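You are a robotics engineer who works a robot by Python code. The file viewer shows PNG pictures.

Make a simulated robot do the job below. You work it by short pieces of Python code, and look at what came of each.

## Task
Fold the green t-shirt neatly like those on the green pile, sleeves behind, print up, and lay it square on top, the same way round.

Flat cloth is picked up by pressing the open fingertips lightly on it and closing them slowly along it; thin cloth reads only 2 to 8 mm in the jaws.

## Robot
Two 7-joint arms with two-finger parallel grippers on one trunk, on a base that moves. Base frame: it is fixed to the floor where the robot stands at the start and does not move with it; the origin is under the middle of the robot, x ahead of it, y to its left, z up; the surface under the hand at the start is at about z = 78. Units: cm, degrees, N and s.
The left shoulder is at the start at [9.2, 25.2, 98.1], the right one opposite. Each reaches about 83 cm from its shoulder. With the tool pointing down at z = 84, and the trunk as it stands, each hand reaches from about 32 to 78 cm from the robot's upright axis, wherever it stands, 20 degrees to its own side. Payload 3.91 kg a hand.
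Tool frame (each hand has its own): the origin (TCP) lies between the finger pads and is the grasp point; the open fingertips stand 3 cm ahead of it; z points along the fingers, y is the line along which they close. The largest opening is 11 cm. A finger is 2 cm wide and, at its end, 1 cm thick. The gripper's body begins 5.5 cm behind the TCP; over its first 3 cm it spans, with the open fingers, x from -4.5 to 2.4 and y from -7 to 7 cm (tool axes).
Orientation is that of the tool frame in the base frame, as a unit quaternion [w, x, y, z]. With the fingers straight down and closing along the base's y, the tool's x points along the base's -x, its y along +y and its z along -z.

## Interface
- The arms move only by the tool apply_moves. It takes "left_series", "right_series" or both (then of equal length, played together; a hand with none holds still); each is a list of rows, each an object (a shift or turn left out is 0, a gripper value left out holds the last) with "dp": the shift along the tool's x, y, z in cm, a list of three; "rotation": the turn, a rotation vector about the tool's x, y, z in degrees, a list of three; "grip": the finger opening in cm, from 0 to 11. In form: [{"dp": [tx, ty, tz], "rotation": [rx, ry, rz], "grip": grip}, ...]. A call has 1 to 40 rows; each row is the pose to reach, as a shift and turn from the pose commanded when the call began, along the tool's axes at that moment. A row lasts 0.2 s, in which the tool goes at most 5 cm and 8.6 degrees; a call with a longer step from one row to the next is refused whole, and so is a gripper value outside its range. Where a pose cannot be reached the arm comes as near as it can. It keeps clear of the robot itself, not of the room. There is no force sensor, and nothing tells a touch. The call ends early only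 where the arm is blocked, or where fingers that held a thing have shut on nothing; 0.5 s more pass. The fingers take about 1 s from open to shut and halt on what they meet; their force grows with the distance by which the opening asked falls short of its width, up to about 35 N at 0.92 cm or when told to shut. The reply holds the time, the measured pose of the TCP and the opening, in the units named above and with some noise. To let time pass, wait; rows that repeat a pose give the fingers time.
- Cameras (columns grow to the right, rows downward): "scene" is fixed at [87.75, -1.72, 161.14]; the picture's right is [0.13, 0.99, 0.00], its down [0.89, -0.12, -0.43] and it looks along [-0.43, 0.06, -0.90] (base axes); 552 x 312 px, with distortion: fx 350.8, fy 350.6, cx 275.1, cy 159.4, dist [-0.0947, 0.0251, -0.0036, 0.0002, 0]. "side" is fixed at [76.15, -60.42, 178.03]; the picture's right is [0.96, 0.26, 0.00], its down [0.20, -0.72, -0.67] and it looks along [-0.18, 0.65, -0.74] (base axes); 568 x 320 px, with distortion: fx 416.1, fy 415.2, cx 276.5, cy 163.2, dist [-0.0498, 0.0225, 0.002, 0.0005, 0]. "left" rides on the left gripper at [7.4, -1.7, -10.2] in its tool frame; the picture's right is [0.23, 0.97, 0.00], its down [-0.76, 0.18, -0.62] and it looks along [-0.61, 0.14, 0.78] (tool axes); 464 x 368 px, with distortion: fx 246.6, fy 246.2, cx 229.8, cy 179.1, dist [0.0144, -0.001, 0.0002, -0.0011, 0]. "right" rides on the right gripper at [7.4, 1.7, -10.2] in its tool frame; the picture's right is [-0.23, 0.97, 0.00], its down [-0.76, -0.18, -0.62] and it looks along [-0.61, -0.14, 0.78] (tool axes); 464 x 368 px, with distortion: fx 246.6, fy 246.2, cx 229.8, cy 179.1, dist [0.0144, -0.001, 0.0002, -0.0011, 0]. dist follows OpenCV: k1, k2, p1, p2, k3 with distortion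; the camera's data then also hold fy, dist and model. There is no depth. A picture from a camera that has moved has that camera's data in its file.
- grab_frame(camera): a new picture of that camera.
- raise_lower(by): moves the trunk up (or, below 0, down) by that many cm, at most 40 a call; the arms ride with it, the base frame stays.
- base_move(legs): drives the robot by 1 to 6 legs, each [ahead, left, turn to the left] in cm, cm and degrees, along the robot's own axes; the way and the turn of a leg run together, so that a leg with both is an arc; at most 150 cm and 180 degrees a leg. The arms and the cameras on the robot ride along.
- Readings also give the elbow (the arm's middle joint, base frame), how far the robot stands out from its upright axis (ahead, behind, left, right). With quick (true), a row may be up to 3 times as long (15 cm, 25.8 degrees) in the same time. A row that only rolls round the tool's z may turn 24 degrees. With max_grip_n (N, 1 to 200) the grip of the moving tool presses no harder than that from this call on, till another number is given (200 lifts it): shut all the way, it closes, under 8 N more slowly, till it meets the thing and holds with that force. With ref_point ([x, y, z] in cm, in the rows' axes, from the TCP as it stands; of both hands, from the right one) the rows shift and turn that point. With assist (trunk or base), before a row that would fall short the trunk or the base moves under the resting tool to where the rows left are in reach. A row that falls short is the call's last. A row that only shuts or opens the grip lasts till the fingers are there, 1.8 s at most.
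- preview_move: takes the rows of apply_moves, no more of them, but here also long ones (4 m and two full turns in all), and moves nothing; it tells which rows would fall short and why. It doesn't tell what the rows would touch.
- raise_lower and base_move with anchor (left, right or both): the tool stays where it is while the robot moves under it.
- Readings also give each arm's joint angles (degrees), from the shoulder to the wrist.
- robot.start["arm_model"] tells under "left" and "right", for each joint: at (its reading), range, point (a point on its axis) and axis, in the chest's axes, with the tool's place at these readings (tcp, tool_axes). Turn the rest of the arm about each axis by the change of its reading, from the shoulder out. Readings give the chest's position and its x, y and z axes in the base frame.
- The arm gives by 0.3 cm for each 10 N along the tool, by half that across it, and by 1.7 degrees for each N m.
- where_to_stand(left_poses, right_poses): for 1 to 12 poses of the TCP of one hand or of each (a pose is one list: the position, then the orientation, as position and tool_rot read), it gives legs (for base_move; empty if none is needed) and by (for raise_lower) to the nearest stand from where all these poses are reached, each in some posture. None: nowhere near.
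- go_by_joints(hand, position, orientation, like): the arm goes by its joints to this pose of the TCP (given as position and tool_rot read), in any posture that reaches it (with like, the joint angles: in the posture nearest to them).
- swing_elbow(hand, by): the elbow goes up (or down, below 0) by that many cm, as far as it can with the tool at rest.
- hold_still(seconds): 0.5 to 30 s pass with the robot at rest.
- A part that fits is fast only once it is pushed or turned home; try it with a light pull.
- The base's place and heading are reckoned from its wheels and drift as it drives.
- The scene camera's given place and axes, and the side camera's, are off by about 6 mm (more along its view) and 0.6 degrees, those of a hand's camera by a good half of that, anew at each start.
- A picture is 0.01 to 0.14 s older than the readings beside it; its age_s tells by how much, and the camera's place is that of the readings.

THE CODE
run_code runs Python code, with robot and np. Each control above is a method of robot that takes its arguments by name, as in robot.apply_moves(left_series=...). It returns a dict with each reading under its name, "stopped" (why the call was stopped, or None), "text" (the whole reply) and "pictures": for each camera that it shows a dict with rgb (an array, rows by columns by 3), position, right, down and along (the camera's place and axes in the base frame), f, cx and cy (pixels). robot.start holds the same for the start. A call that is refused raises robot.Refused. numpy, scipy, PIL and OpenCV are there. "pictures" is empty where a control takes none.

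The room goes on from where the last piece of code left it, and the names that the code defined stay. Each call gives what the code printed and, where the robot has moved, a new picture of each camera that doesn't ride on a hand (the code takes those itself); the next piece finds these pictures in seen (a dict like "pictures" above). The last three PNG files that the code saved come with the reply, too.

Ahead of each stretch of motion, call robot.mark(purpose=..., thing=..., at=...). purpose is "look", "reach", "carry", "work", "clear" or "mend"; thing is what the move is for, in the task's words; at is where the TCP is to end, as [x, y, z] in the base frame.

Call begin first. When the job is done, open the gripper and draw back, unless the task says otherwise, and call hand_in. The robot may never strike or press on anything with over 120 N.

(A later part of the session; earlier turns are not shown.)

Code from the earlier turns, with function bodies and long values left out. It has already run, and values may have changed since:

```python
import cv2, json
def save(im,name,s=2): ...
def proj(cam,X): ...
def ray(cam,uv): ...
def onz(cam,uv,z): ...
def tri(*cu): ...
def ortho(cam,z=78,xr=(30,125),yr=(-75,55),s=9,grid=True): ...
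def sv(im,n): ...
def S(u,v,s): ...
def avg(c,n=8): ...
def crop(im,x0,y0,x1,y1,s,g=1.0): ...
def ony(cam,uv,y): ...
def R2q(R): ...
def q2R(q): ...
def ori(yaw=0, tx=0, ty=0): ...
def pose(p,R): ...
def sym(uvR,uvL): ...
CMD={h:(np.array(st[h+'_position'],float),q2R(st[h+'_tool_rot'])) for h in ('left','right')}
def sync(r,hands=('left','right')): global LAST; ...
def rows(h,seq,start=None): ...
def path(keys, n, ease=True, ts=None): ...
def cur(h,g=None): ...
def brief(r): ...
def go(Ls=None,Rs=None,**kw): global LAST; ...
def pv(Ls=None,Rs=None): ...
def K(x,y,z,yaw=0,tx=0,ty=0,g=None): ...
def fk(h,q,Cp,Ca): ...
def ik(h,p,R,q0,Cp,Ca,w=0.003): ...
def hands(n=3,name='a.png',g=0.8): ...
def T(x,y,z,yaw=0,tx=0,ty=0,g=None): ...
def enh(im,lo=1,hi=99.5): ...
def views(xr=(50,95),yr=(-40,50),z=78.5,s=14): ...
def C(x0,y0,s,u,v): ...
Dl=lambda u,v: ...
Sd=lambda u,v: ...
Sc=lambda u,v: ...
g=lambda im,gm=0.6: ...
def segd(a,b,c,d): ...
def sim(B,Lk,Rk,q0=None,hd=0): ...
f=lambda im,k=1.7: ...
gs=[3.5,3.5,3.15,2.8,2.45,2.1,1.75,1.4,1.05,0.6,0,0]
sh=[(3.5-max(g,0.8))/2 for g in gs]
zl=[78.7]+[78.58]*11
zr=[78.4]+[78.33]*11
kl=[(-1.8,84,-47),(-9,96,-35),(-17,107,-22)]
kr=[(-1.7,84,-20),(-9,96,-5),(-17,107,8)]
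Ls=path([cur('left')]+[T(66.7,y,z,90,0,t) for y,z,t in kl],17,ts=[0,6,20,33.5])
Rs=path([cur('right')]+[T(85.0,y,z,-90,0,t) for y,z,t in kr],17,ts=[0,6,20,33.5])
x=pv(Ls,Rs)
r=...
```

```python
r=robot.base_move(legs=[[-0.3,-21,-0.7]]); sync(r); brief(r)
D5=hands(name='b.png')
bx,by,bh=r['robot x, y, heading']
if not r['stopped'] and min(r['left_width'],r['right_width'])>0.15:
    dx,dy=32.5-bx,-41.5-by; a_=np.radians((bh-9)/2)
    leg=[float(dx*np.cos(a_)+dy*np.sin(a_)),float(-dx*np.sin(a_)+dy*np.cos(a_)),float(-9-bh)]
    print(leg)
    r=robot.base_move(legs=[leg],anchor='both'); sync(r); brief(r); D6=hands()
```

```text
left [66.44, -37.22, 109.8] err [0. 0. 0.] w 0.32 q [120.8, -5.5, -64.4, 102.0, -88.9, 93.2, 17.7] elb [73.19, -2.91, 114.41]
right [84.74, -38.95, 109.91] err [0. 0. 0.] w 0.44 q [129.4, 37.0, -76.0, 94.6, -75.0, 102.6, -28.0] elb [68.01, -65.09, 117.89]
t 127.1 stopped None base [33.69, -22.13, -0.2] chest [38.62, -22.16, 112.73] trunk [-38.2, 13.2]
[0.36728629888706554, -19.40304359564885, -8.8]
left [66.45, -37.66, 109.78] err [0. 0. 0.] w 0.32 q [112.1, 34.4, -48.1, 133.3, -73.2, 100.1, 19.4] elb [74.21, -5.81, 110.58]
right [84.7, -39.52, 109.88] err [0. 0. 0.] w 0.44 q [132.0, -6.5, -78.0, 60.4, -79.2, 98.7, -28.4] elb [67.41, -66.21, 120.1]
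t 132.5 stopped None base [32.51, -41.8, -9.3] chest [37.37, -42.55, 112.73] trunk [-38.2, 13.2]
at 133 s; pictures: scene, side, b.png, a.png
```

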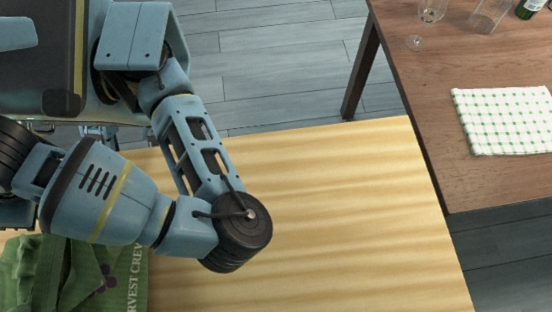

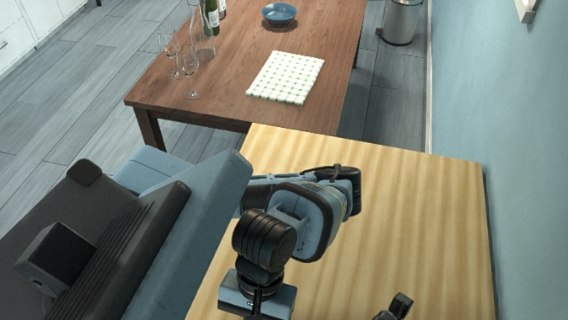

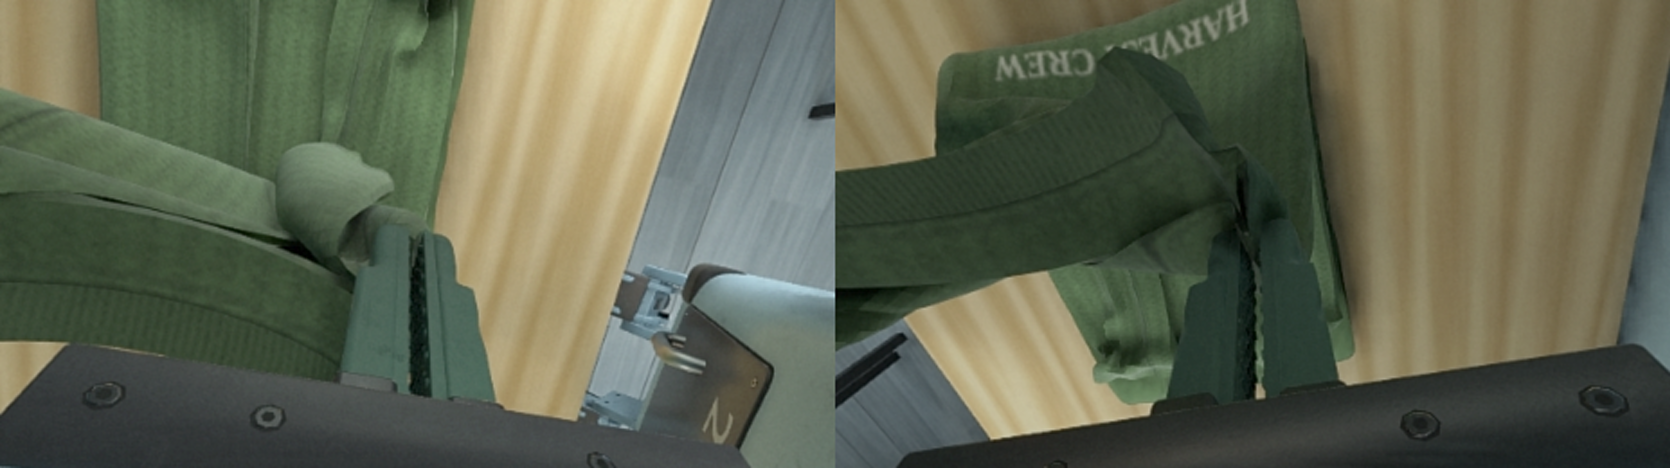

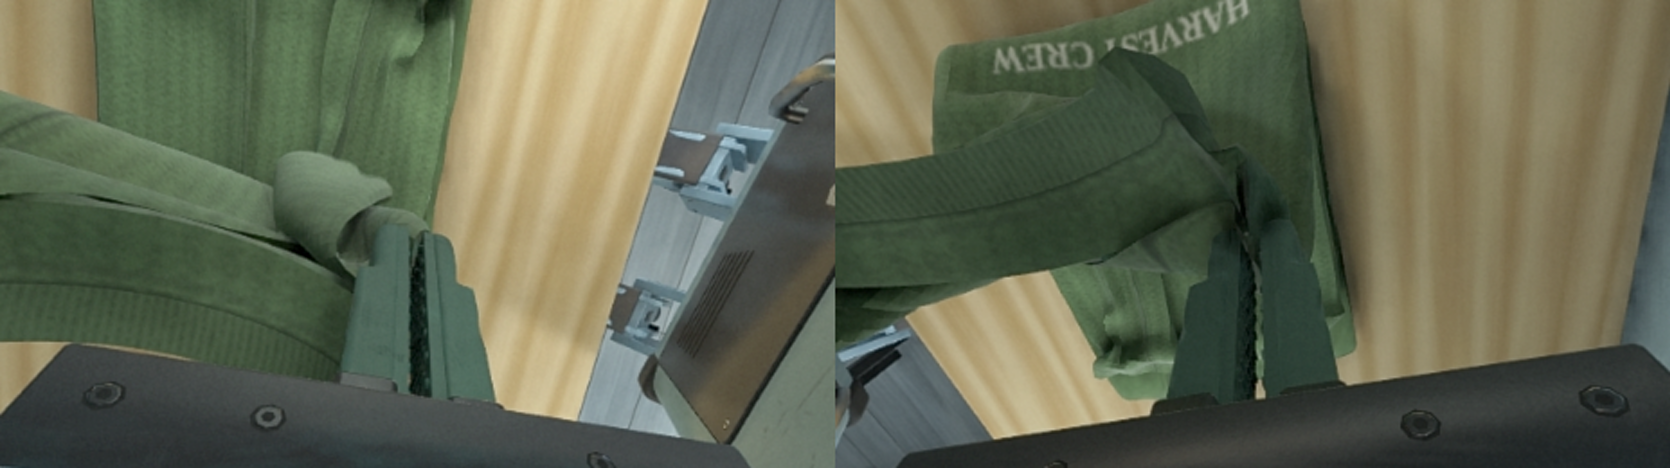

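```python
b=avg('scene',6)
f=lambda im,k=1.5: np.clip((im.astype(float)-15)*k,0,255).astype(np.uint8)
sv(np.hstack([f(ortho(b,83,(55,95),(-70,-20),13)),f(ortho(D6['right'],83,(55,95),(-70,-20),13))]),'a.png')
sv(np.hstack([f(ortho(D6['left'],82.4,(35,95),(-70,-20),13)),f(ortho(D6['right'],81.2,(35,95),(-70,-20),13))]),'b.png')
for tl,tr in [(8,45),(18,52),(28,58)]:
    kl=[(-46,101,-22+(tl+22)*.45),(-54,92,-22+(tl+22)*.85),(-59.5,86,tl)]; kr=[(-46,101,8+(tr-8)*.45),(-54,92,8+(tr-8)*.85),(-59.5,86,tr)]
    Ls=path([cur('left')]+[T(66.4,y,z,90,0,t) for y,z,t in kl],16); Rs=path([cur('right')]+[T(84.7,y,z,-90,0,t) for y,z,t in kr],16)
    print(tl,tr); pv(Ls+[T(66.4,-62,87,90,0,tl)],Rs+[T(84.7,-62,87,-90,0,tr)])
```

```text
8 45
every row is in reach
18 52
left hand would fall short: row 15, 16, 17 (row 15: the arm would meet the robot's body; short by 1.2 cm and 1.0 degrees; no clear posture reaches the last pose from here; it does with the base -7.1 cm ahead and -7.1 to the left; it does with the tool turned by [-15.0, 0.0, 0.0] degrees about the base axes; with assist the robot looks for a place from which the rows are in reach)
28 58
left hand would fall short: row 13, 14, 15, 16, 17 (row 13: the arm would meet the robot's body; short by 1.8 cm and 2.0 degrees; no clear posture reaches the last pose from here; it does with the base 0.0 cm ahead and -10.0 to the left; it does with the tool turned by [-30.0, 0.0, 0.0] degrees about the base axes; with assist the robot looks for a place from which the rows are in reach)
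at 133 s; pictures: scene, side, a.png, b.png
```

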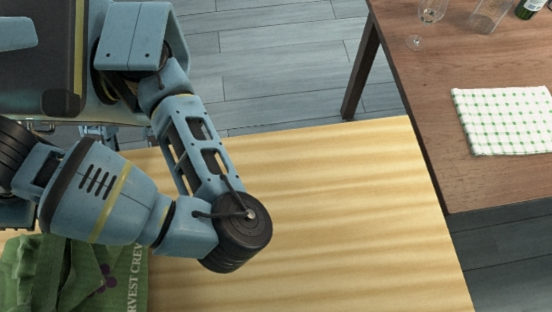

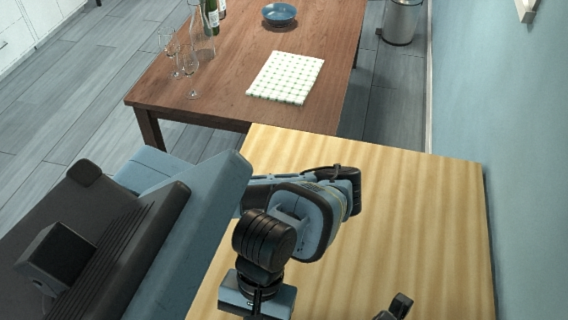

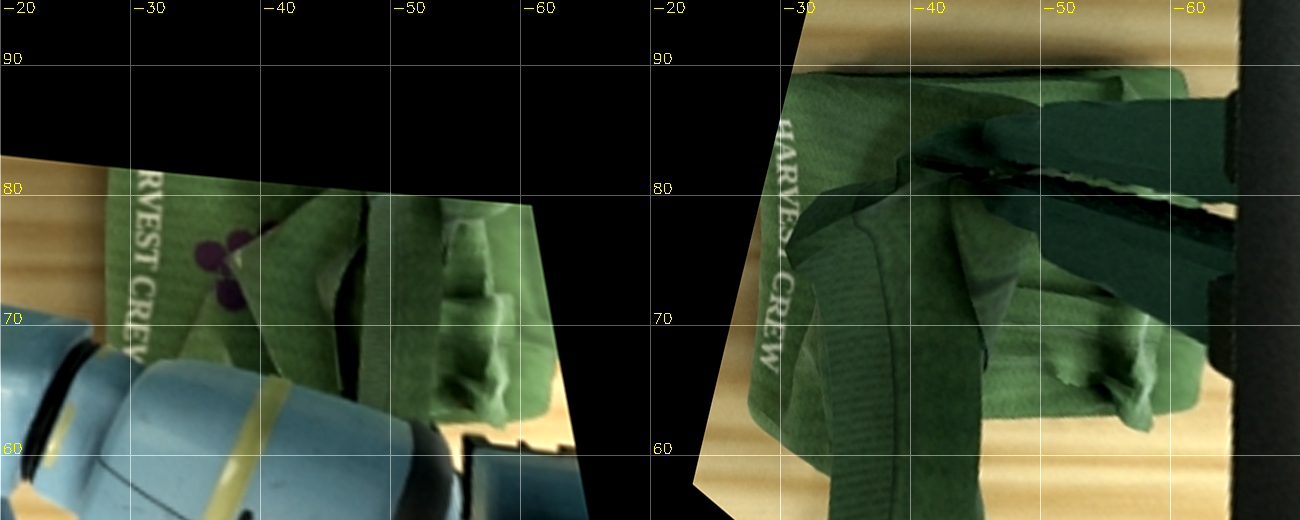

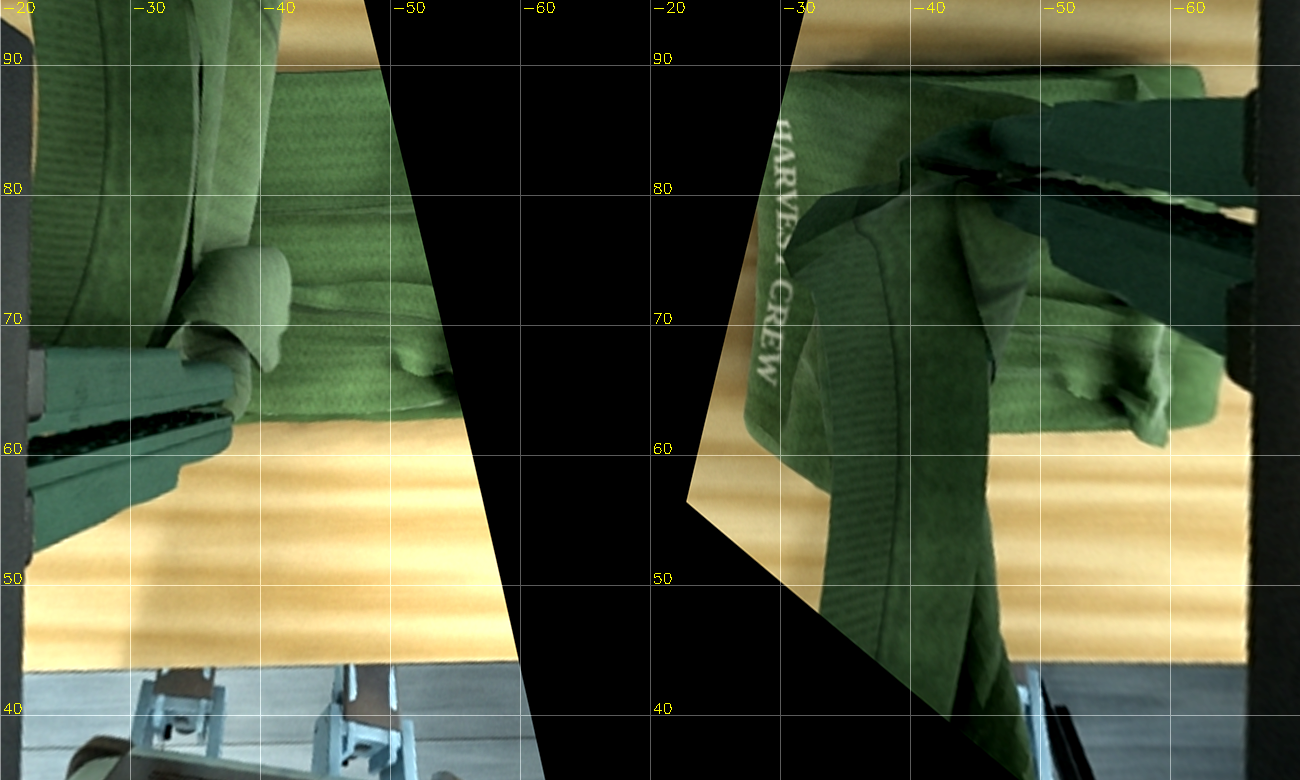

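```python
tl,tr=11,50
kl=[(-45.5,101,-22+(tl+22)*.45),(-53,92.5,-22+(tl+22)*.85),(-58.3,86.3,tl)]; kr=[(-45.5,101,8+(tr-8)*.45),(-53,92.5,8+(tr-8)*.85),(-58.3,86.3,tr)]
Ls=path([cur('left')]+[T(66.7,y,z,90,0,t) for y,z,t in kl],18); Rs=path([cur('right')]+[T(85.0,y,z,-90,0,t) for y,z,t in kr],18)
x=pv(Ls,Rs)
if 'every row' in x['text']:
    r=go(Ls,Rs); D7=hands()
    b=avg('scene',6)
    sv(np.hstack([f(ortho(b,83,(55,95),(-70,-20),14)),f(ortho(D7['right'],83.3,(55,95),(-70,-20),14))]),'b.png')
```

```text
every row is in reach
left [66.66, -58.9, 89.31] err [-0.04 -0.03  0.07] w 0.32 q [115.8, -11.4, -94.2, 87.0, -88.9, 96.7, 17.5] elb [73.21, -32.5, 110.1]
right [84.96, -60.6, 88.22] err [-0.04 -0.   -0.01] w 0.44 q [89.1, 36.2, -63.6, 83.7, -70.0, 69.4, -64.7] elb [57.42, -89.0, 98.99]
t 137.2 stopped None base [32.51, -41.81, -9.3] chest [37.35, -42.54, 112.73] trunk [-38.2, 13.2]
at 137 s; pictures: scene, side, a.png, b.png
```

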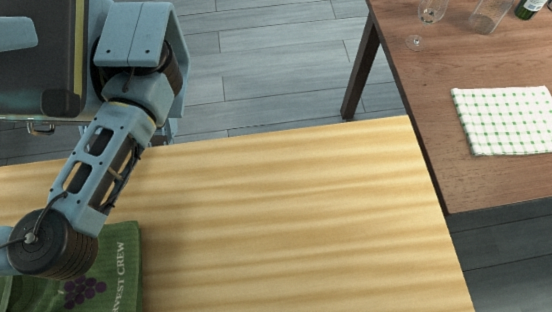

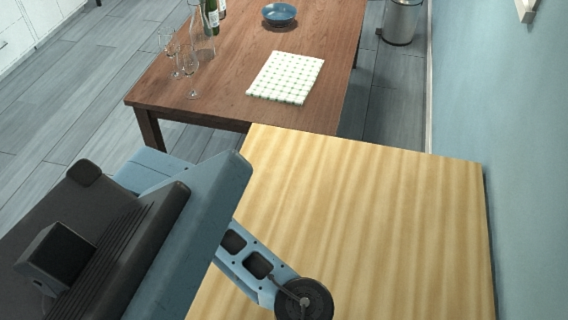

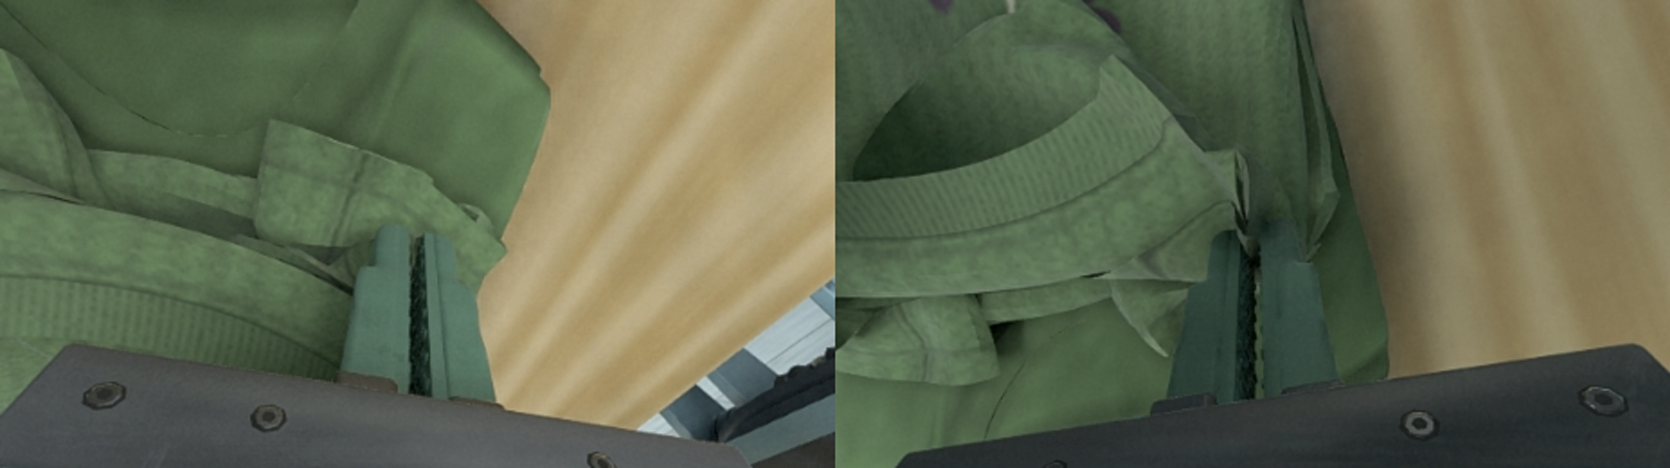

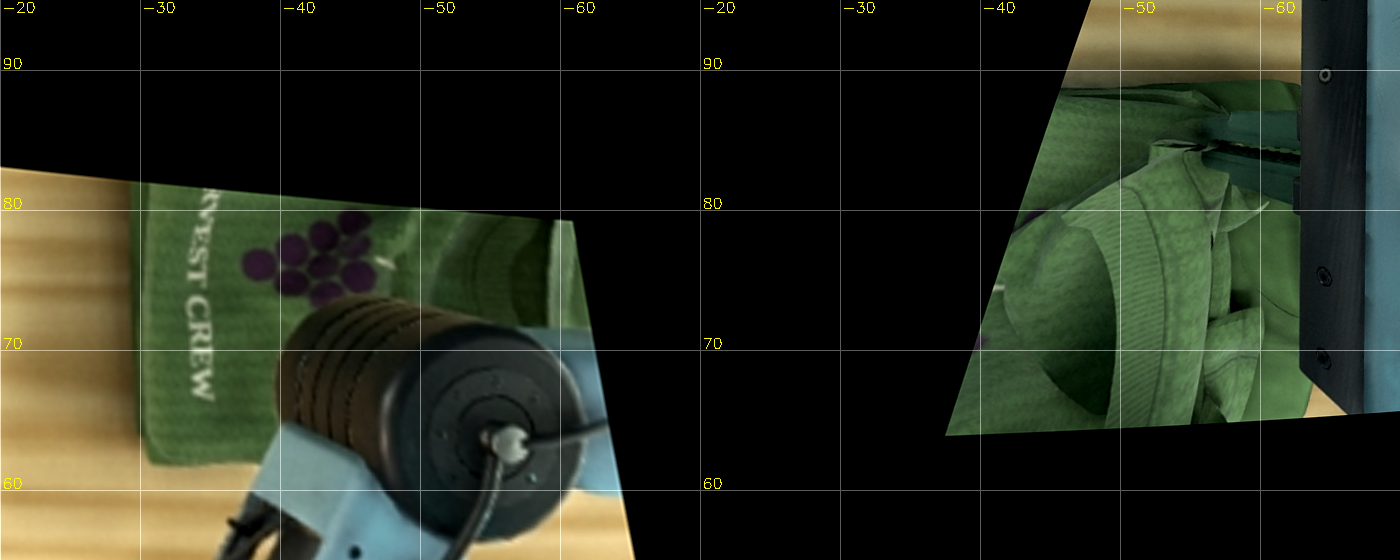

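```python
robot.mark(purpose='clear',thing='collar of the green t-shirt',at=[76,-62,97])
kl=[(66.7,-58.4,86.1,13,0),(66.6,-58.5,85.9,14,0.8),(66.2,-58.6,85.9,14,2.0),(65.7,-58.9,86,13,3.2),(65.3,-59.8,86.3,11,4),(65.1,-61,87,8,4.3),(65,-62,88.5,5,4.5),(65,-62.5,90.5,3,4.5),(65,-62.3,92.5,1,4.5),(65,-61.8,94,0,4.5),(65,-61.5,94.6,0,4.5)]
kr=[(85,-58.4,86.1,55,0),(85.1,-58.5,85.9,59,0.8),(85.5,-58.6,85.9,60,2.0),(86,-58.9,86,60,3.2),(86.4,-60,86.3,59,4),(86.6,-61.8,87,57,4.3),(86.7,-63.6,88.5,53,4.5),(86.7,-65,90.5,48,4.5),(86.7,-65.8,92.5,43,4.5),(86.7,-66,94,39,4.5),(86.7,-66,94.6,37,4.5)]
Ls=[T(x,y,z,90,0,t,g=g) for x,y,z,t,g in kl]; Rs=[T(x,y,z,-90,0,t,g=g) for x,y,z,t,g in kr]
x=pv(Ls,Rs)
if 'every row' in x['text']:
    r=go(Ls,Rs); D8=hands()
    b=avg('scene',6)
    sv(np.hstack([f(ortho(b,83,(55,95),(-70,-20),14)),f(ortho(D8['right'],83.3,(55,95),(-70,-20),14))]),'b.png')
```

```text
every row is in reach
left [64.98, -61.48, 97.65] err [-0.02  0.02  0.05] w 4.58 q [121.0, -10.4, -84.1, 91.7, -87.3, 95.2, 21.4] elb [73.39, -31.9, 113.6]
right [86.72, -67.82, 96.97] err [ 0.02 -0.01 -0.03] w 4.33 q [103.6, 39.1, -65.2, 80.0, -71.8, 84.4, -60.2] elb [58.62, -90.6, 105.99]
t 139.9 stopped None base [32.5, -41.81, -9.3] chest [37.35, -42.54, 112.77] trunk [-38.2, 13.2]
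at 140 s; pictures: scene, side, a.png, b.png
```

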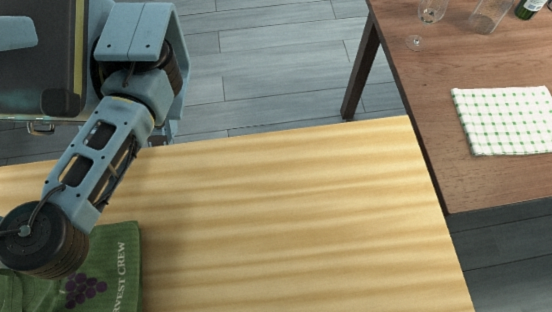

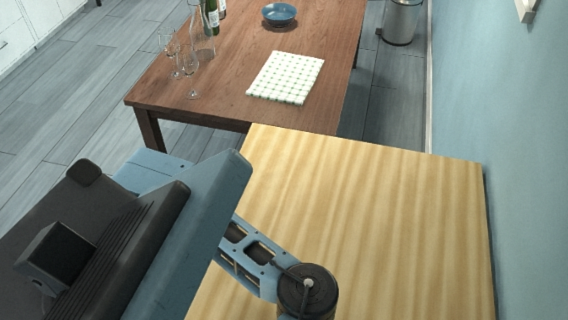

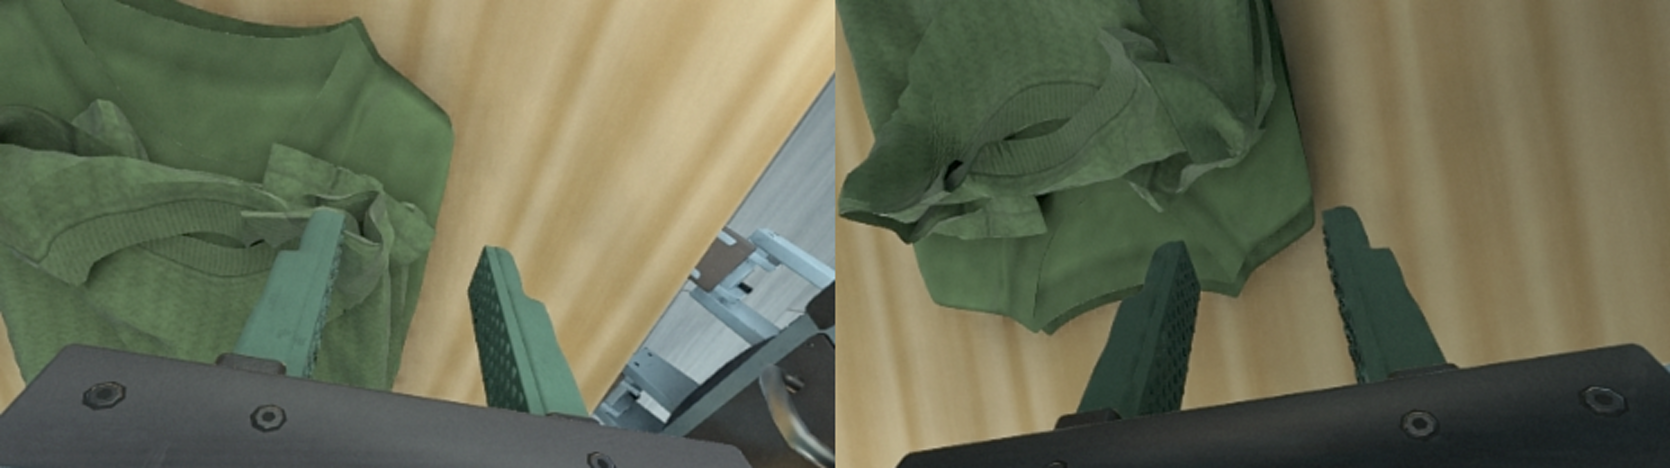

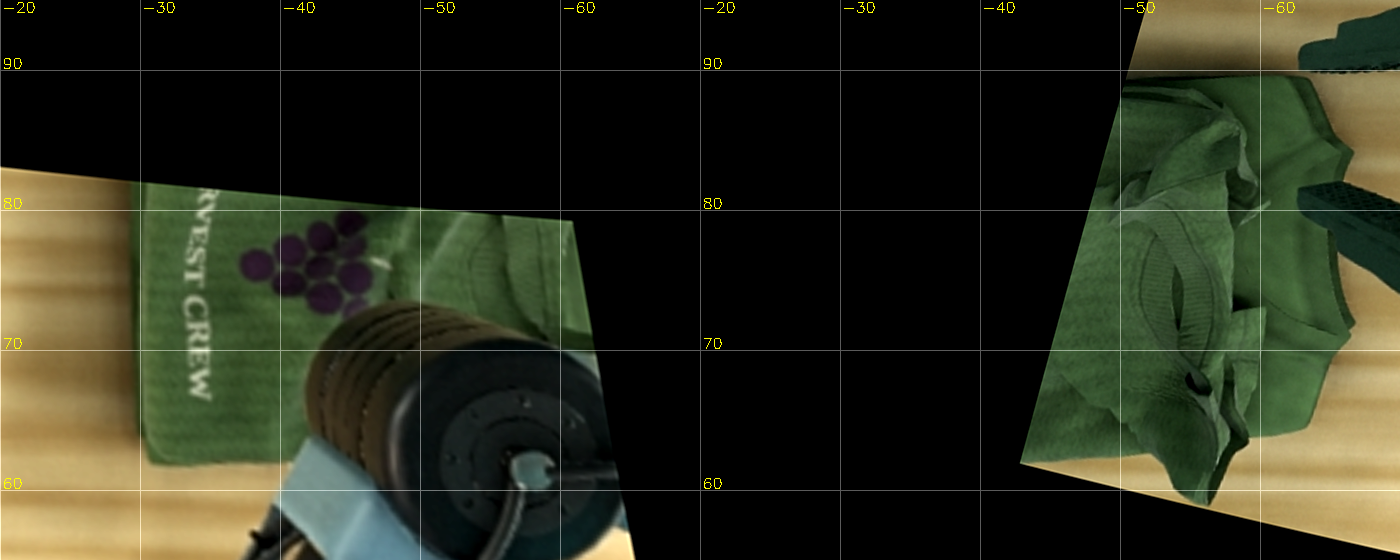

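```python
b=avg('scene',10); c=avg('right',8); d=avg('left',8)
f=lambda im,k=1.8: np.clip((im.astype(float)-22)*k,0,255).astype(np.uint8)
sv(f(crop(d['rgb'],0,20,260,220,5.4)),'a.png')
sv(f(crop(c['rgb'],0,0,270,160,5.2),2.2),'b.png')
print(d['position'],c['position'])
sv(np.hstack([f(ortho(d,85,(55,95),(-68,-42),22)),f(ortho(c,85,(55,95),(-68,-42),22),2.2)]),'c.png')
```

```text
[ 66.68 -68.86 107.83] [ 88.35 -68.03 109.51]
at 140 s; pictures: a.png, b.png, c.png
```

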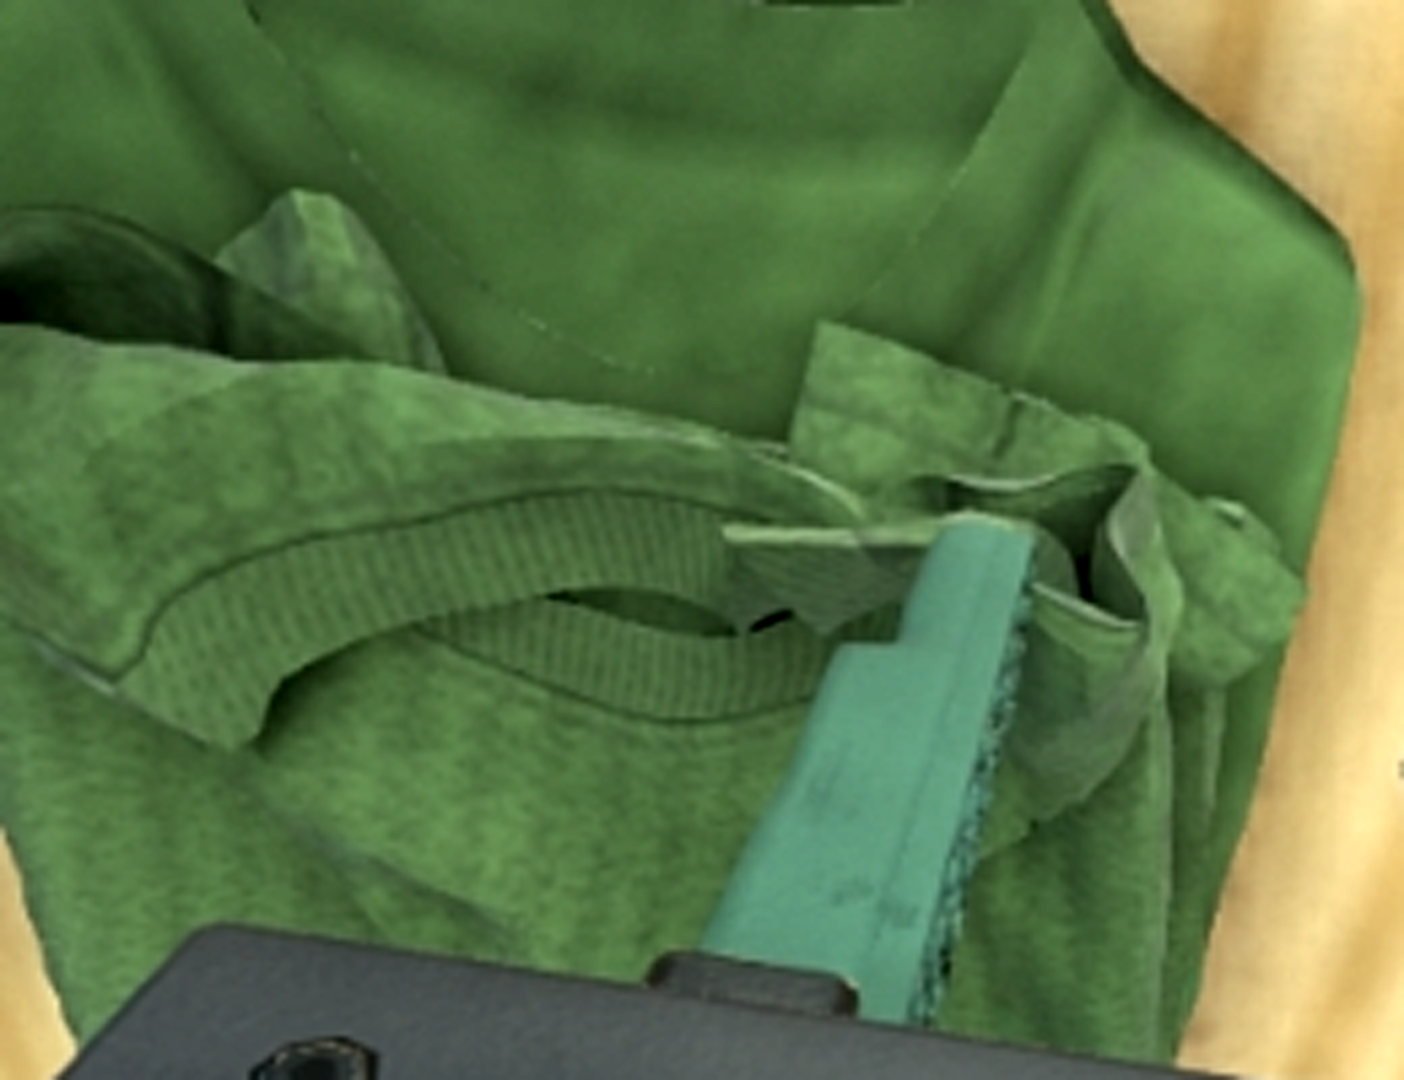

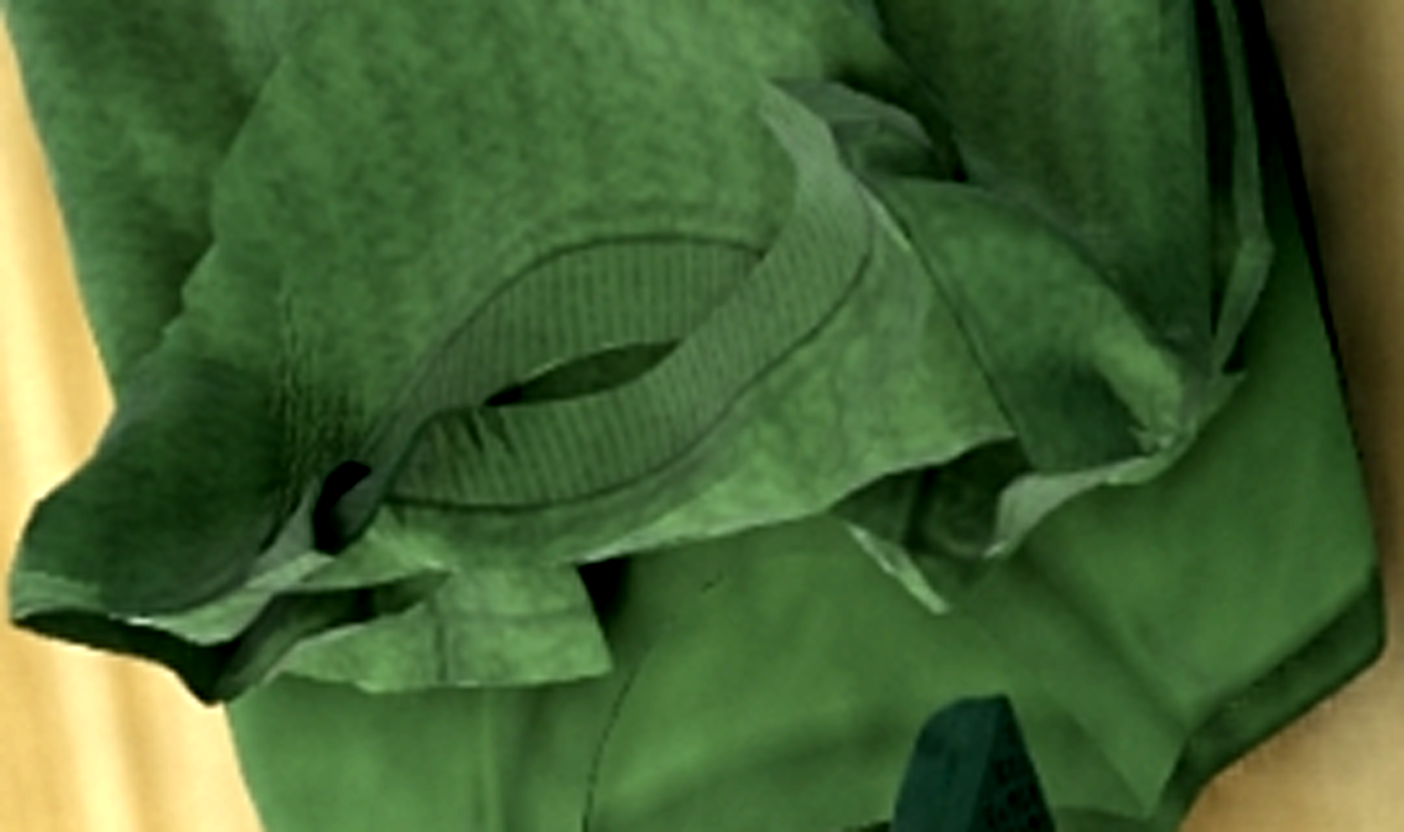

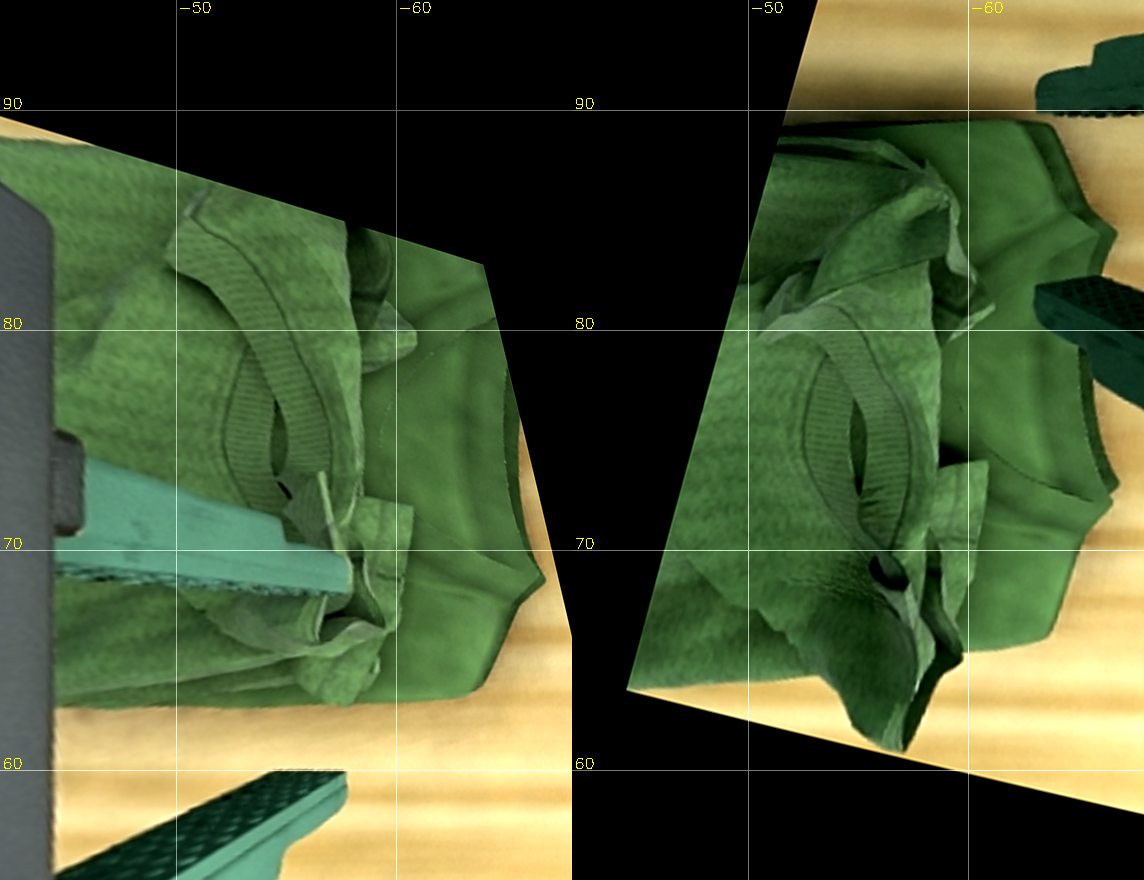

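```python
Dl=lambda u,v:(d,C(0,20,5.4,u,v)); Dr=lambda u,v:(c,C(0,0,5.2,u,v))
for nm,l,rr in [('far neck pt',(235,748),(765,100)),('far collar seam',(115,685),(865,185)),('slit far end',(545,598),(680,342)),('slit near end',(745,632),(490,405)),
   ('hem corner near',(820,322),(612,670)),('far hem tip',(305,192),(945,610)),('near neck pt',(727,530),(115,620)),('near corner',(1140,628),(15,600)),('near flap corner',(1140,465),(212,700)),('pile near neck',None,None),('seam at hem',(1020,400),(445,685))]:
    if l: print(nm,tri(Dl(*l),Dr(*rr)))
print('pile neck',tri((d,S(360,18,1.8)),(c,S(1040-835.2,331,1.8))))
# dense stereo by plane sweep
zs=np.arange(80.5,91,0.25); xr,yr,s=(58,92),(-68,-44),10
def og(cam,z):
    im=ortho(cam,z,xr,yr,s,grid=False).astype(np.float32).mean(2); return im
cost=[]
for z in zs:
    A_,B_=og(d,z),og(c,z)
    bl=lambda im,k=9: cv2.GaussianBlur(im,(0,0),k)
    A_=A_-bl(A_,5);B_=B_-bl(B_,5)
    cost.append(bl(A_*B_,6)/np.sqrt(bl(A_*A_,6)*bl(B_*B_,6)+1e-3))
cost=np.array(cost); H=zs[cost.argmax(0)]; Q=cost.max(0)
np.set_printoptions(linewidth=220)
print('     y',np.arange(-45,-66,-2))
for x in range(88,61,-2):
    i=int((xr[1]-x)*s); print(x,' '.join(('%5.1f'%H[i,int((yr[1]-y)*s)] if Q[i,int((yr[1]-y)*s)]>0.45 else '    .') for y in range(-45,-66,-2)))
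```

```text
far neck pt (array([ 80.68, -52.76,  88.39]), [0.29, 0.29])
far collar seam (array([ 82.05, -54.27,  88.57]), [0.66, 0.66])
slit far end (array([ 76.82, -54.65,  85.01]), [0.16, 0.16])
slit near end (array([ 72.99, -55.25,  85.71]), [0.2, 0.2])
hem corner near (array([ 72.57, -59.99,  82.45]), [0.14, 0.14])
far hem tip (array([ 80.67, -60.54,  83.4 ]), [0.19, 0.19])
near neck pt (array([ 71.19, -60.82,  92.75]), [0.03, 0.03])
near corner (array([ 66.  , -58.74,  89.44]), [0.04, 0.04])
near flap corner (array([ 66.43, -60.11,  86.37]), [0.01, 0.01])
seam at hem (array([ 68.8 , -59.58,  82.86]), [0.18, 0.18])
pile neck (array([ 68.98, -66.24,  79.6 ]), [0.03, 0.03])
     y [-45 -47 -49 -51 -53 -55 -57 -59 -61 -63 -65]
88     .     .     .     .  83.0     .     .     .     .     .     .
86     .     .     .     .     .     .     .     .     .     .     .
84     .     .  85.5     .     .     .     .     .  81.5     .     .
82     .     .     .     .     .     .     .     .  81.8     .     .
80     .     .     .     .     .     .  83.5     .     .     .     .
78     .     .     .     .  85.8     .     .     .     .  85.0  86.2
76     .     .     .     .  86.2     .     .  88.0  88.5     .  87.2
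74     .     .     .     .     .     .     .     .  80.5     .     .
72     .  87.2  87.8     .     .     .     .     .     .  80.5     .
70     .     .     .     .     .     .  86.8     .  84.2  81.0     .
68     .     .     .     .     .     .     .     .  81.5  81.2  80.5
66     .     .     .     .  86.0     .     .  89.2  81.8  80.8  80.8
64     .     .     .     .     .     .     .     .  82.0  81.8     .
62     .     .     .  83.2     .     .     .     .  82.0  85.8     .
at 140 s; pictures: none, as the robot has not moved
```

```python
robot.mark(purpose='mend',thing='stroke the standing collar of the green t-shirt flat',at=[76,-65,86])
kl=[(66.2,-54,95,0,0,3.6),(67.3,-50,91,3,0,3),(67.5,-50.5,87,5,0,3),(67.5,-55.5,87.0,5,0,3),(67.5,-58.5,86.6,5,0,3),(67.4,-61,84.8,5,0,3),(67.2,-63.3,83.5,4,-3,3),(67,-65.5,83.2,3,-7,3)]
kr=[(85.5,-54,95,-4,12,4),(84,-49,91,-9,0,3.6),(83.8,-49.8,86.9,-10,-3,3.6),(83.8,-54.5,87.8,-10,0,3.6),(83.8,-57.8,87.6,-10,10,3.6),(83.8,-60.8,85.4,-9,22,3.6),(84,-63.3,83.9,-7,30,3.6),(84.2,-65.5,83.6,-5,33,3.6)]
ts=[0,12,19,24,31,36,41,45.5,49]
Ls=path([cur('left',4.5)]+[T(x,y,z,90,tx,ty,g=g) for x,y,z,tx,ty,g in kl],28,ts=ts); Rs=path([cur('right',4.5)]+[T(x,y,z,-90,tx,ty,g=g) for x,y,z,tx,ty,g in kr],28,ts=ts)
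Ls+=path([Ls[-1],T(66.6,-66.3,86,90,2,-9,g=3),T(65,-63.5,94,90,0,-3,g=3)],8); Rs+=path([Rs[-1],T(84.8,-67.5,86,-90,-3,33,g=3.6),T(86,-66,94,-90,0,33,g=3.6)],8)
x=pv(Ls,Rs)
def look2():
    global b,c,d
    b=avg('scene',6); c=avg('right',5); d=avg('left',5)
    sv(np.vstack([f(crop(d['rgb'],0,0,300,220,3.4)),f(crop(c['rgb'],0,0,300,200,3.4),2.1)]),'a.png')
    sv(np.hstack([f(ortho(d,83.5,(55,95),(-70,-44),18)),f(ortho(c,83.5,(55,95),(-70,-44),18),2.1),f(ortho(b,83.5,(55,95),(-65,-25),18),1.5)]),'b.png')
if 'every row' in x['text']:
    r=go(Ls,Rs); look2()
```

```text
every row is in reach
left [64.93, -63.34, 97.0] err [-0.07  0.    0.  ] w 2.98 q [117.9, -12.1, -82.5, 89.8, -91.8, 94.8, 20.9] elb [73.0, -32.81, 111.9]
right [85.97, -67.58, 96.55] err [-0.03  0.05  0.03] w 3.72 q [105.5, 39.8, -68.3, 83.0, -73.6, 84.1, -57.9] elb [58.51, -90.9, 106.79]
t 147.5 stopped None base [32.51, -41.81, -9.3] chest [37.35, -42.54, 112.75] trunk [-38.2, 13.2]
at 147 s; pictures: scene, side, a.png, b.png
```

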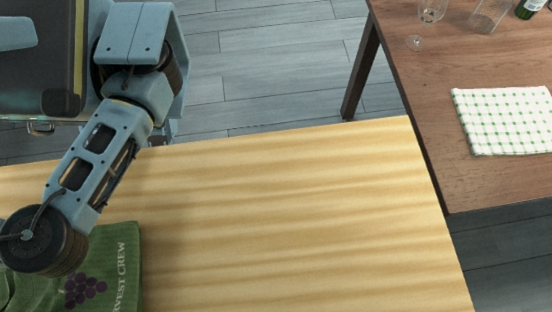

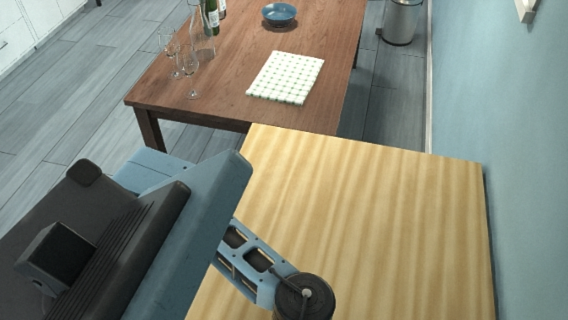

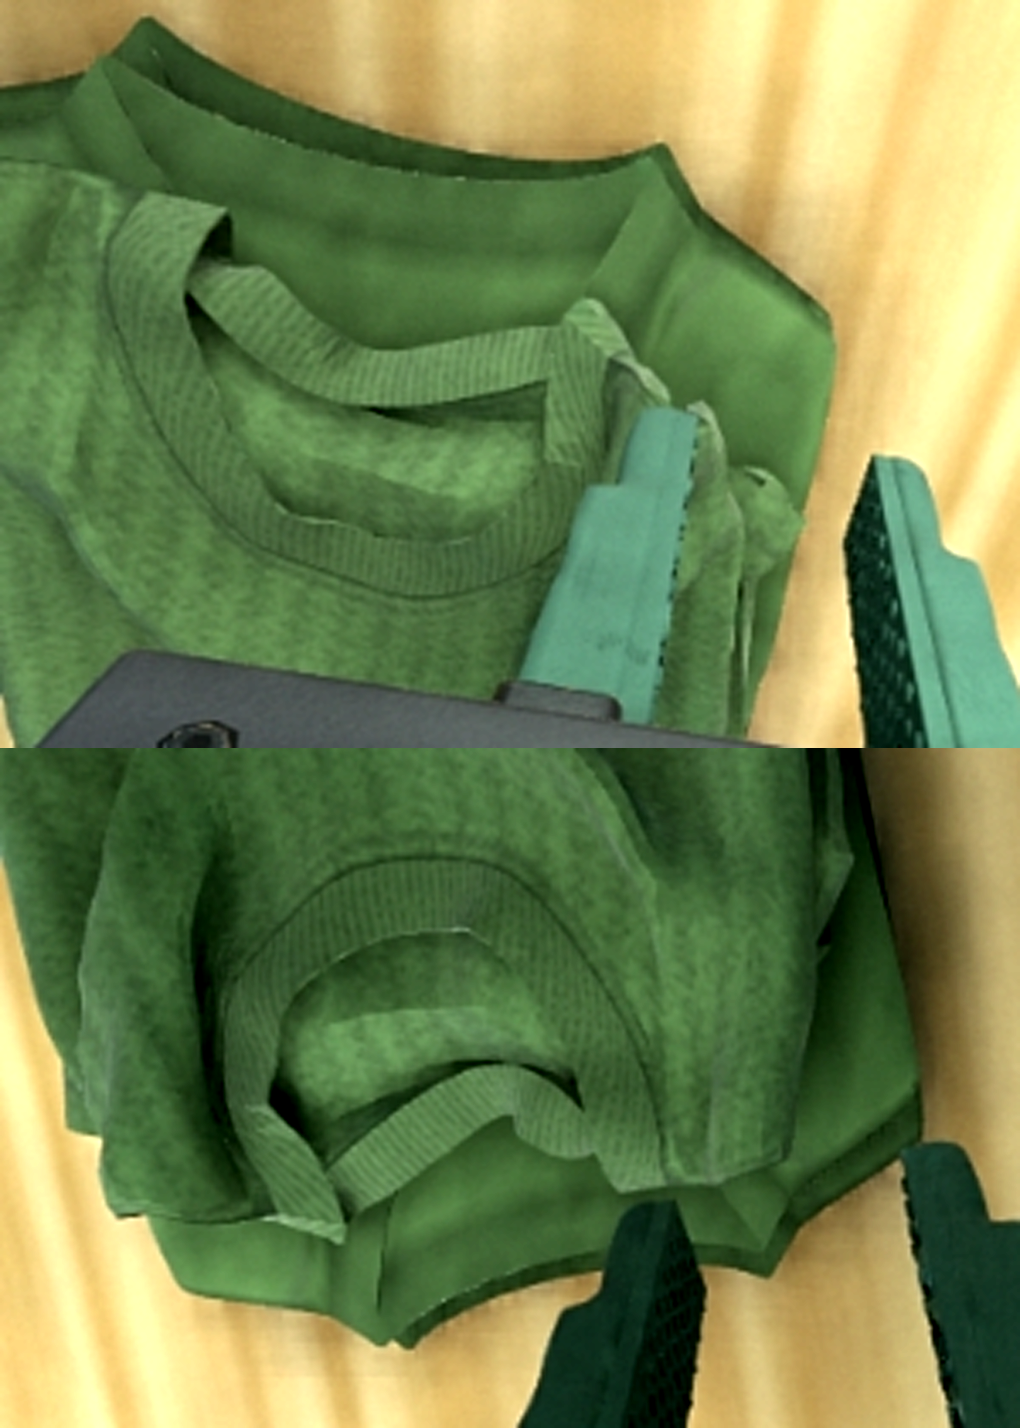

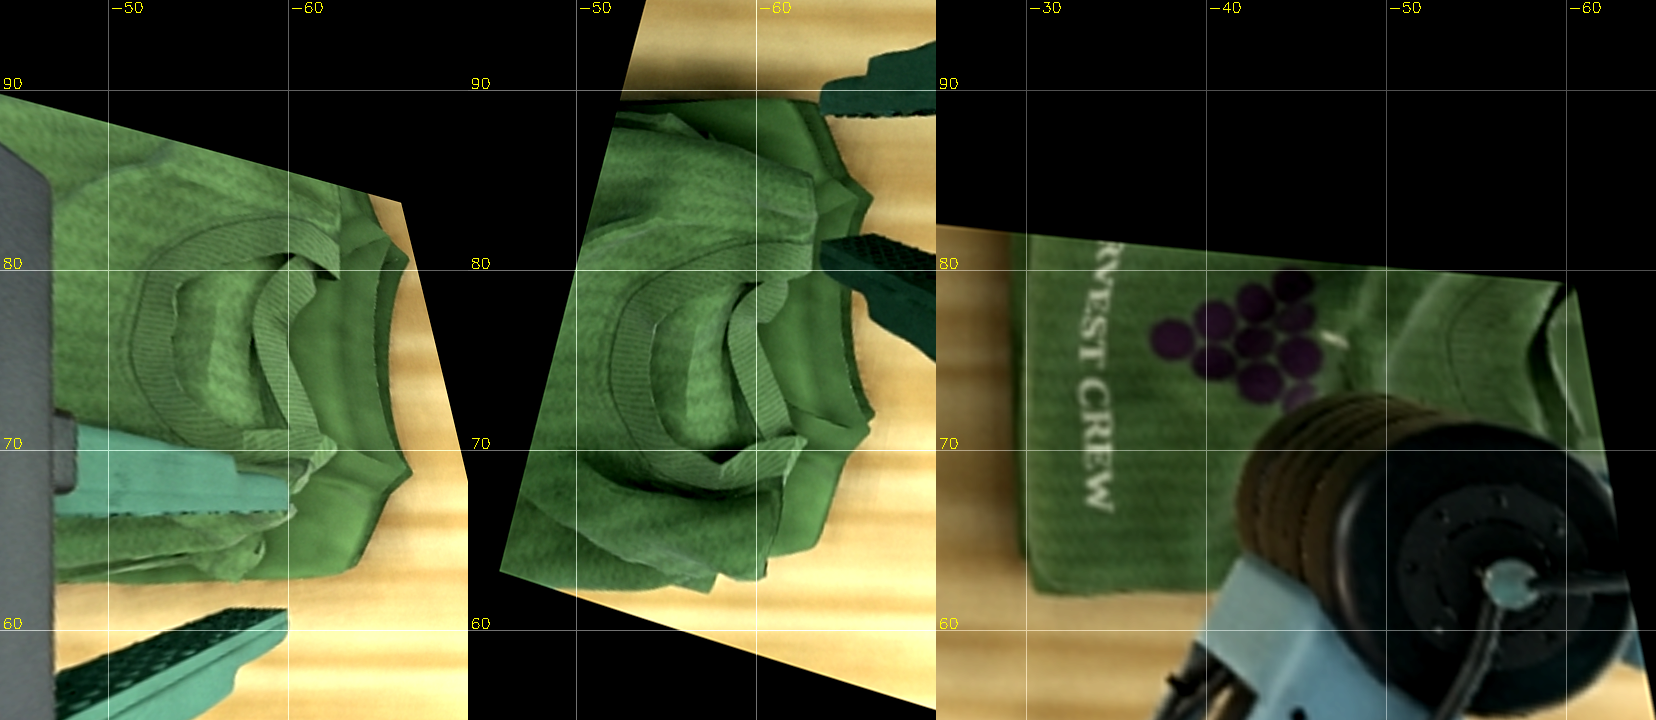

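```python
Dl=lambda u,v:(d,C(0,0,3.4,u,v)); Dr=lambda u,v:(c,C(0,0,3.4,u,v-748))
for nm,l,rr in [('far neck pt',(228,208),(620,1190)),('far seam end',(135,198),(668,1175)),('front collar kink',(275,505),(470,930)),('near neck pt',(590,300),(342,1240)),('near collar kink',(548,460),(252,1105)),
  ('back collar near end',(550,345),(340,1185)),('back collar mid',(375,350),(515,1115)),('near corner',(700,403),(112,1210)),('pile neck near',(662,145),(400,1345)),('pile neck far',(150,18),(770,1275))]:
    print(nm,tri(Dl(*l),Dr(*rr)))
def sweep(c1,c2,xr=(58,92),yr=(-68,-44),s=10,step=2,thr=0.4):
    zs=np.arange(80.5,91,0.25); cost=[]
    bl=lambda im,k: cv2.GaussianBlur(im,(0,0),k)
    for z in zs:
        A_,B_=[ortho(cm,z,xr,yr,s,grid=False).astype(np.float32).mean(2) for cm in (c1,c2)]
        A_=A_-bl(A_,4);B_=B_-bl(B_,4)
        cost.append(bl(A_*B_,7)/np.sqrt(bl(A_*A_,7)*bl(B_*B_,7)+1e-1))
    cost=np.array(cost); H=zs[cost.argmax(0)]; Q=cost.max(0)
    ys=list(range(yr[1]-1,yr[0]+1,-step)); print('  ',' '.join('%5d'%y for y in ys))
    for x in range(88,61,-2):
        i=int((xr[1]-x)*s); print(x,' '.join(('%5.1f'%H[i,int((yr[1]-y)*s)] if Q[i,int((yr[1]-y)*s)]>thr else '    .') for y in ys))
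sweep(d,c)
for nm,u in dict(tip=(1170,340),top1=(1292,284),mid=(1255,341),txt=(1098,500)).items():
    p=np.array([95-u[1]/18,-25-(u[0]-936)/18,83.5]); print(nm,p.round(1))
```

```text
far neck pt (array([ 79.8 , -62.79,  82.9 ]), [0.11, 0.11])
far seam end (array([ 81.6 , -62.75,  83.7 ]), [0.13, 0.13])
front collar kink (array([ 78.04, -55.62,  85.92]), [0.0, 0.0])
near neck pt (array([ 70.25, -62.58,  83.  ]), [0.07, 0.07])
near collar kink (array([ 70.52, -58.84,  86.02]), [0.01, 0.01])
back collar near end (array([ 71.12, -61.13,  83.67]), [0.08, 0.08])
back collar mid (array([ 76.56, -59.5 ,  82.09]), [0.21, 0.21])
near corner (array([ 66.63, -61.54,  87.21]), [0.34, 0.34])
pile neck near (array([ 69.13, -66.3 ,  79.29]), [0.02, 0.02])
pile neck far (array([ 83.42, -66.18,  78.65]), [0.19, 0.19])
     -45   -47   -49   -51   -53   -55   -57   -59   -61   -63   -65
88     .     .     .     .  81.5     .  82.0  82.2     .     .     .
86     .     .     .     .     .     .     .  82.2     .     .     .
84     .     .     .     .     .     .     .     .     .     .     .
82     .     .     .     .     .     .     .     .     .     .     .
80     .     .     .     .     .     .     .     .     .     .     .
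78     .     .     .     .  90.0     .     .  85.0     .     .  80.8
76     .     .     .  88.8  88.8     .  85.8     .     .  83.2  81.5
74     .     .     .     .     .     .  81.0  82.8  81.2  83.0     .
72     .     .     .     .     .     .     .  83.2  81.0  80.5     .
70  80.5  81.0     .     .  86.2  86.2  86.2     .     .  81.0     .
68     .     .     .     .     .     .     .     .     .     .     .
66     .     .     .     .     .     .  81.8     .     .  80.5  80.5
64     .     .     .     .     .     .     .     .     .  81.2  81.0
62     .     .     .     .     .     .     .  85.8     .     .     .
tip [ 76.1 -38.   83.5]
top1 [ 79.2 -44.8  83.5]
mid [ 76.1 -42.7  83.5]
txt [ 67.2 -34.   83.5]
at 147 s; pictures: none, as the robot has not moved
```

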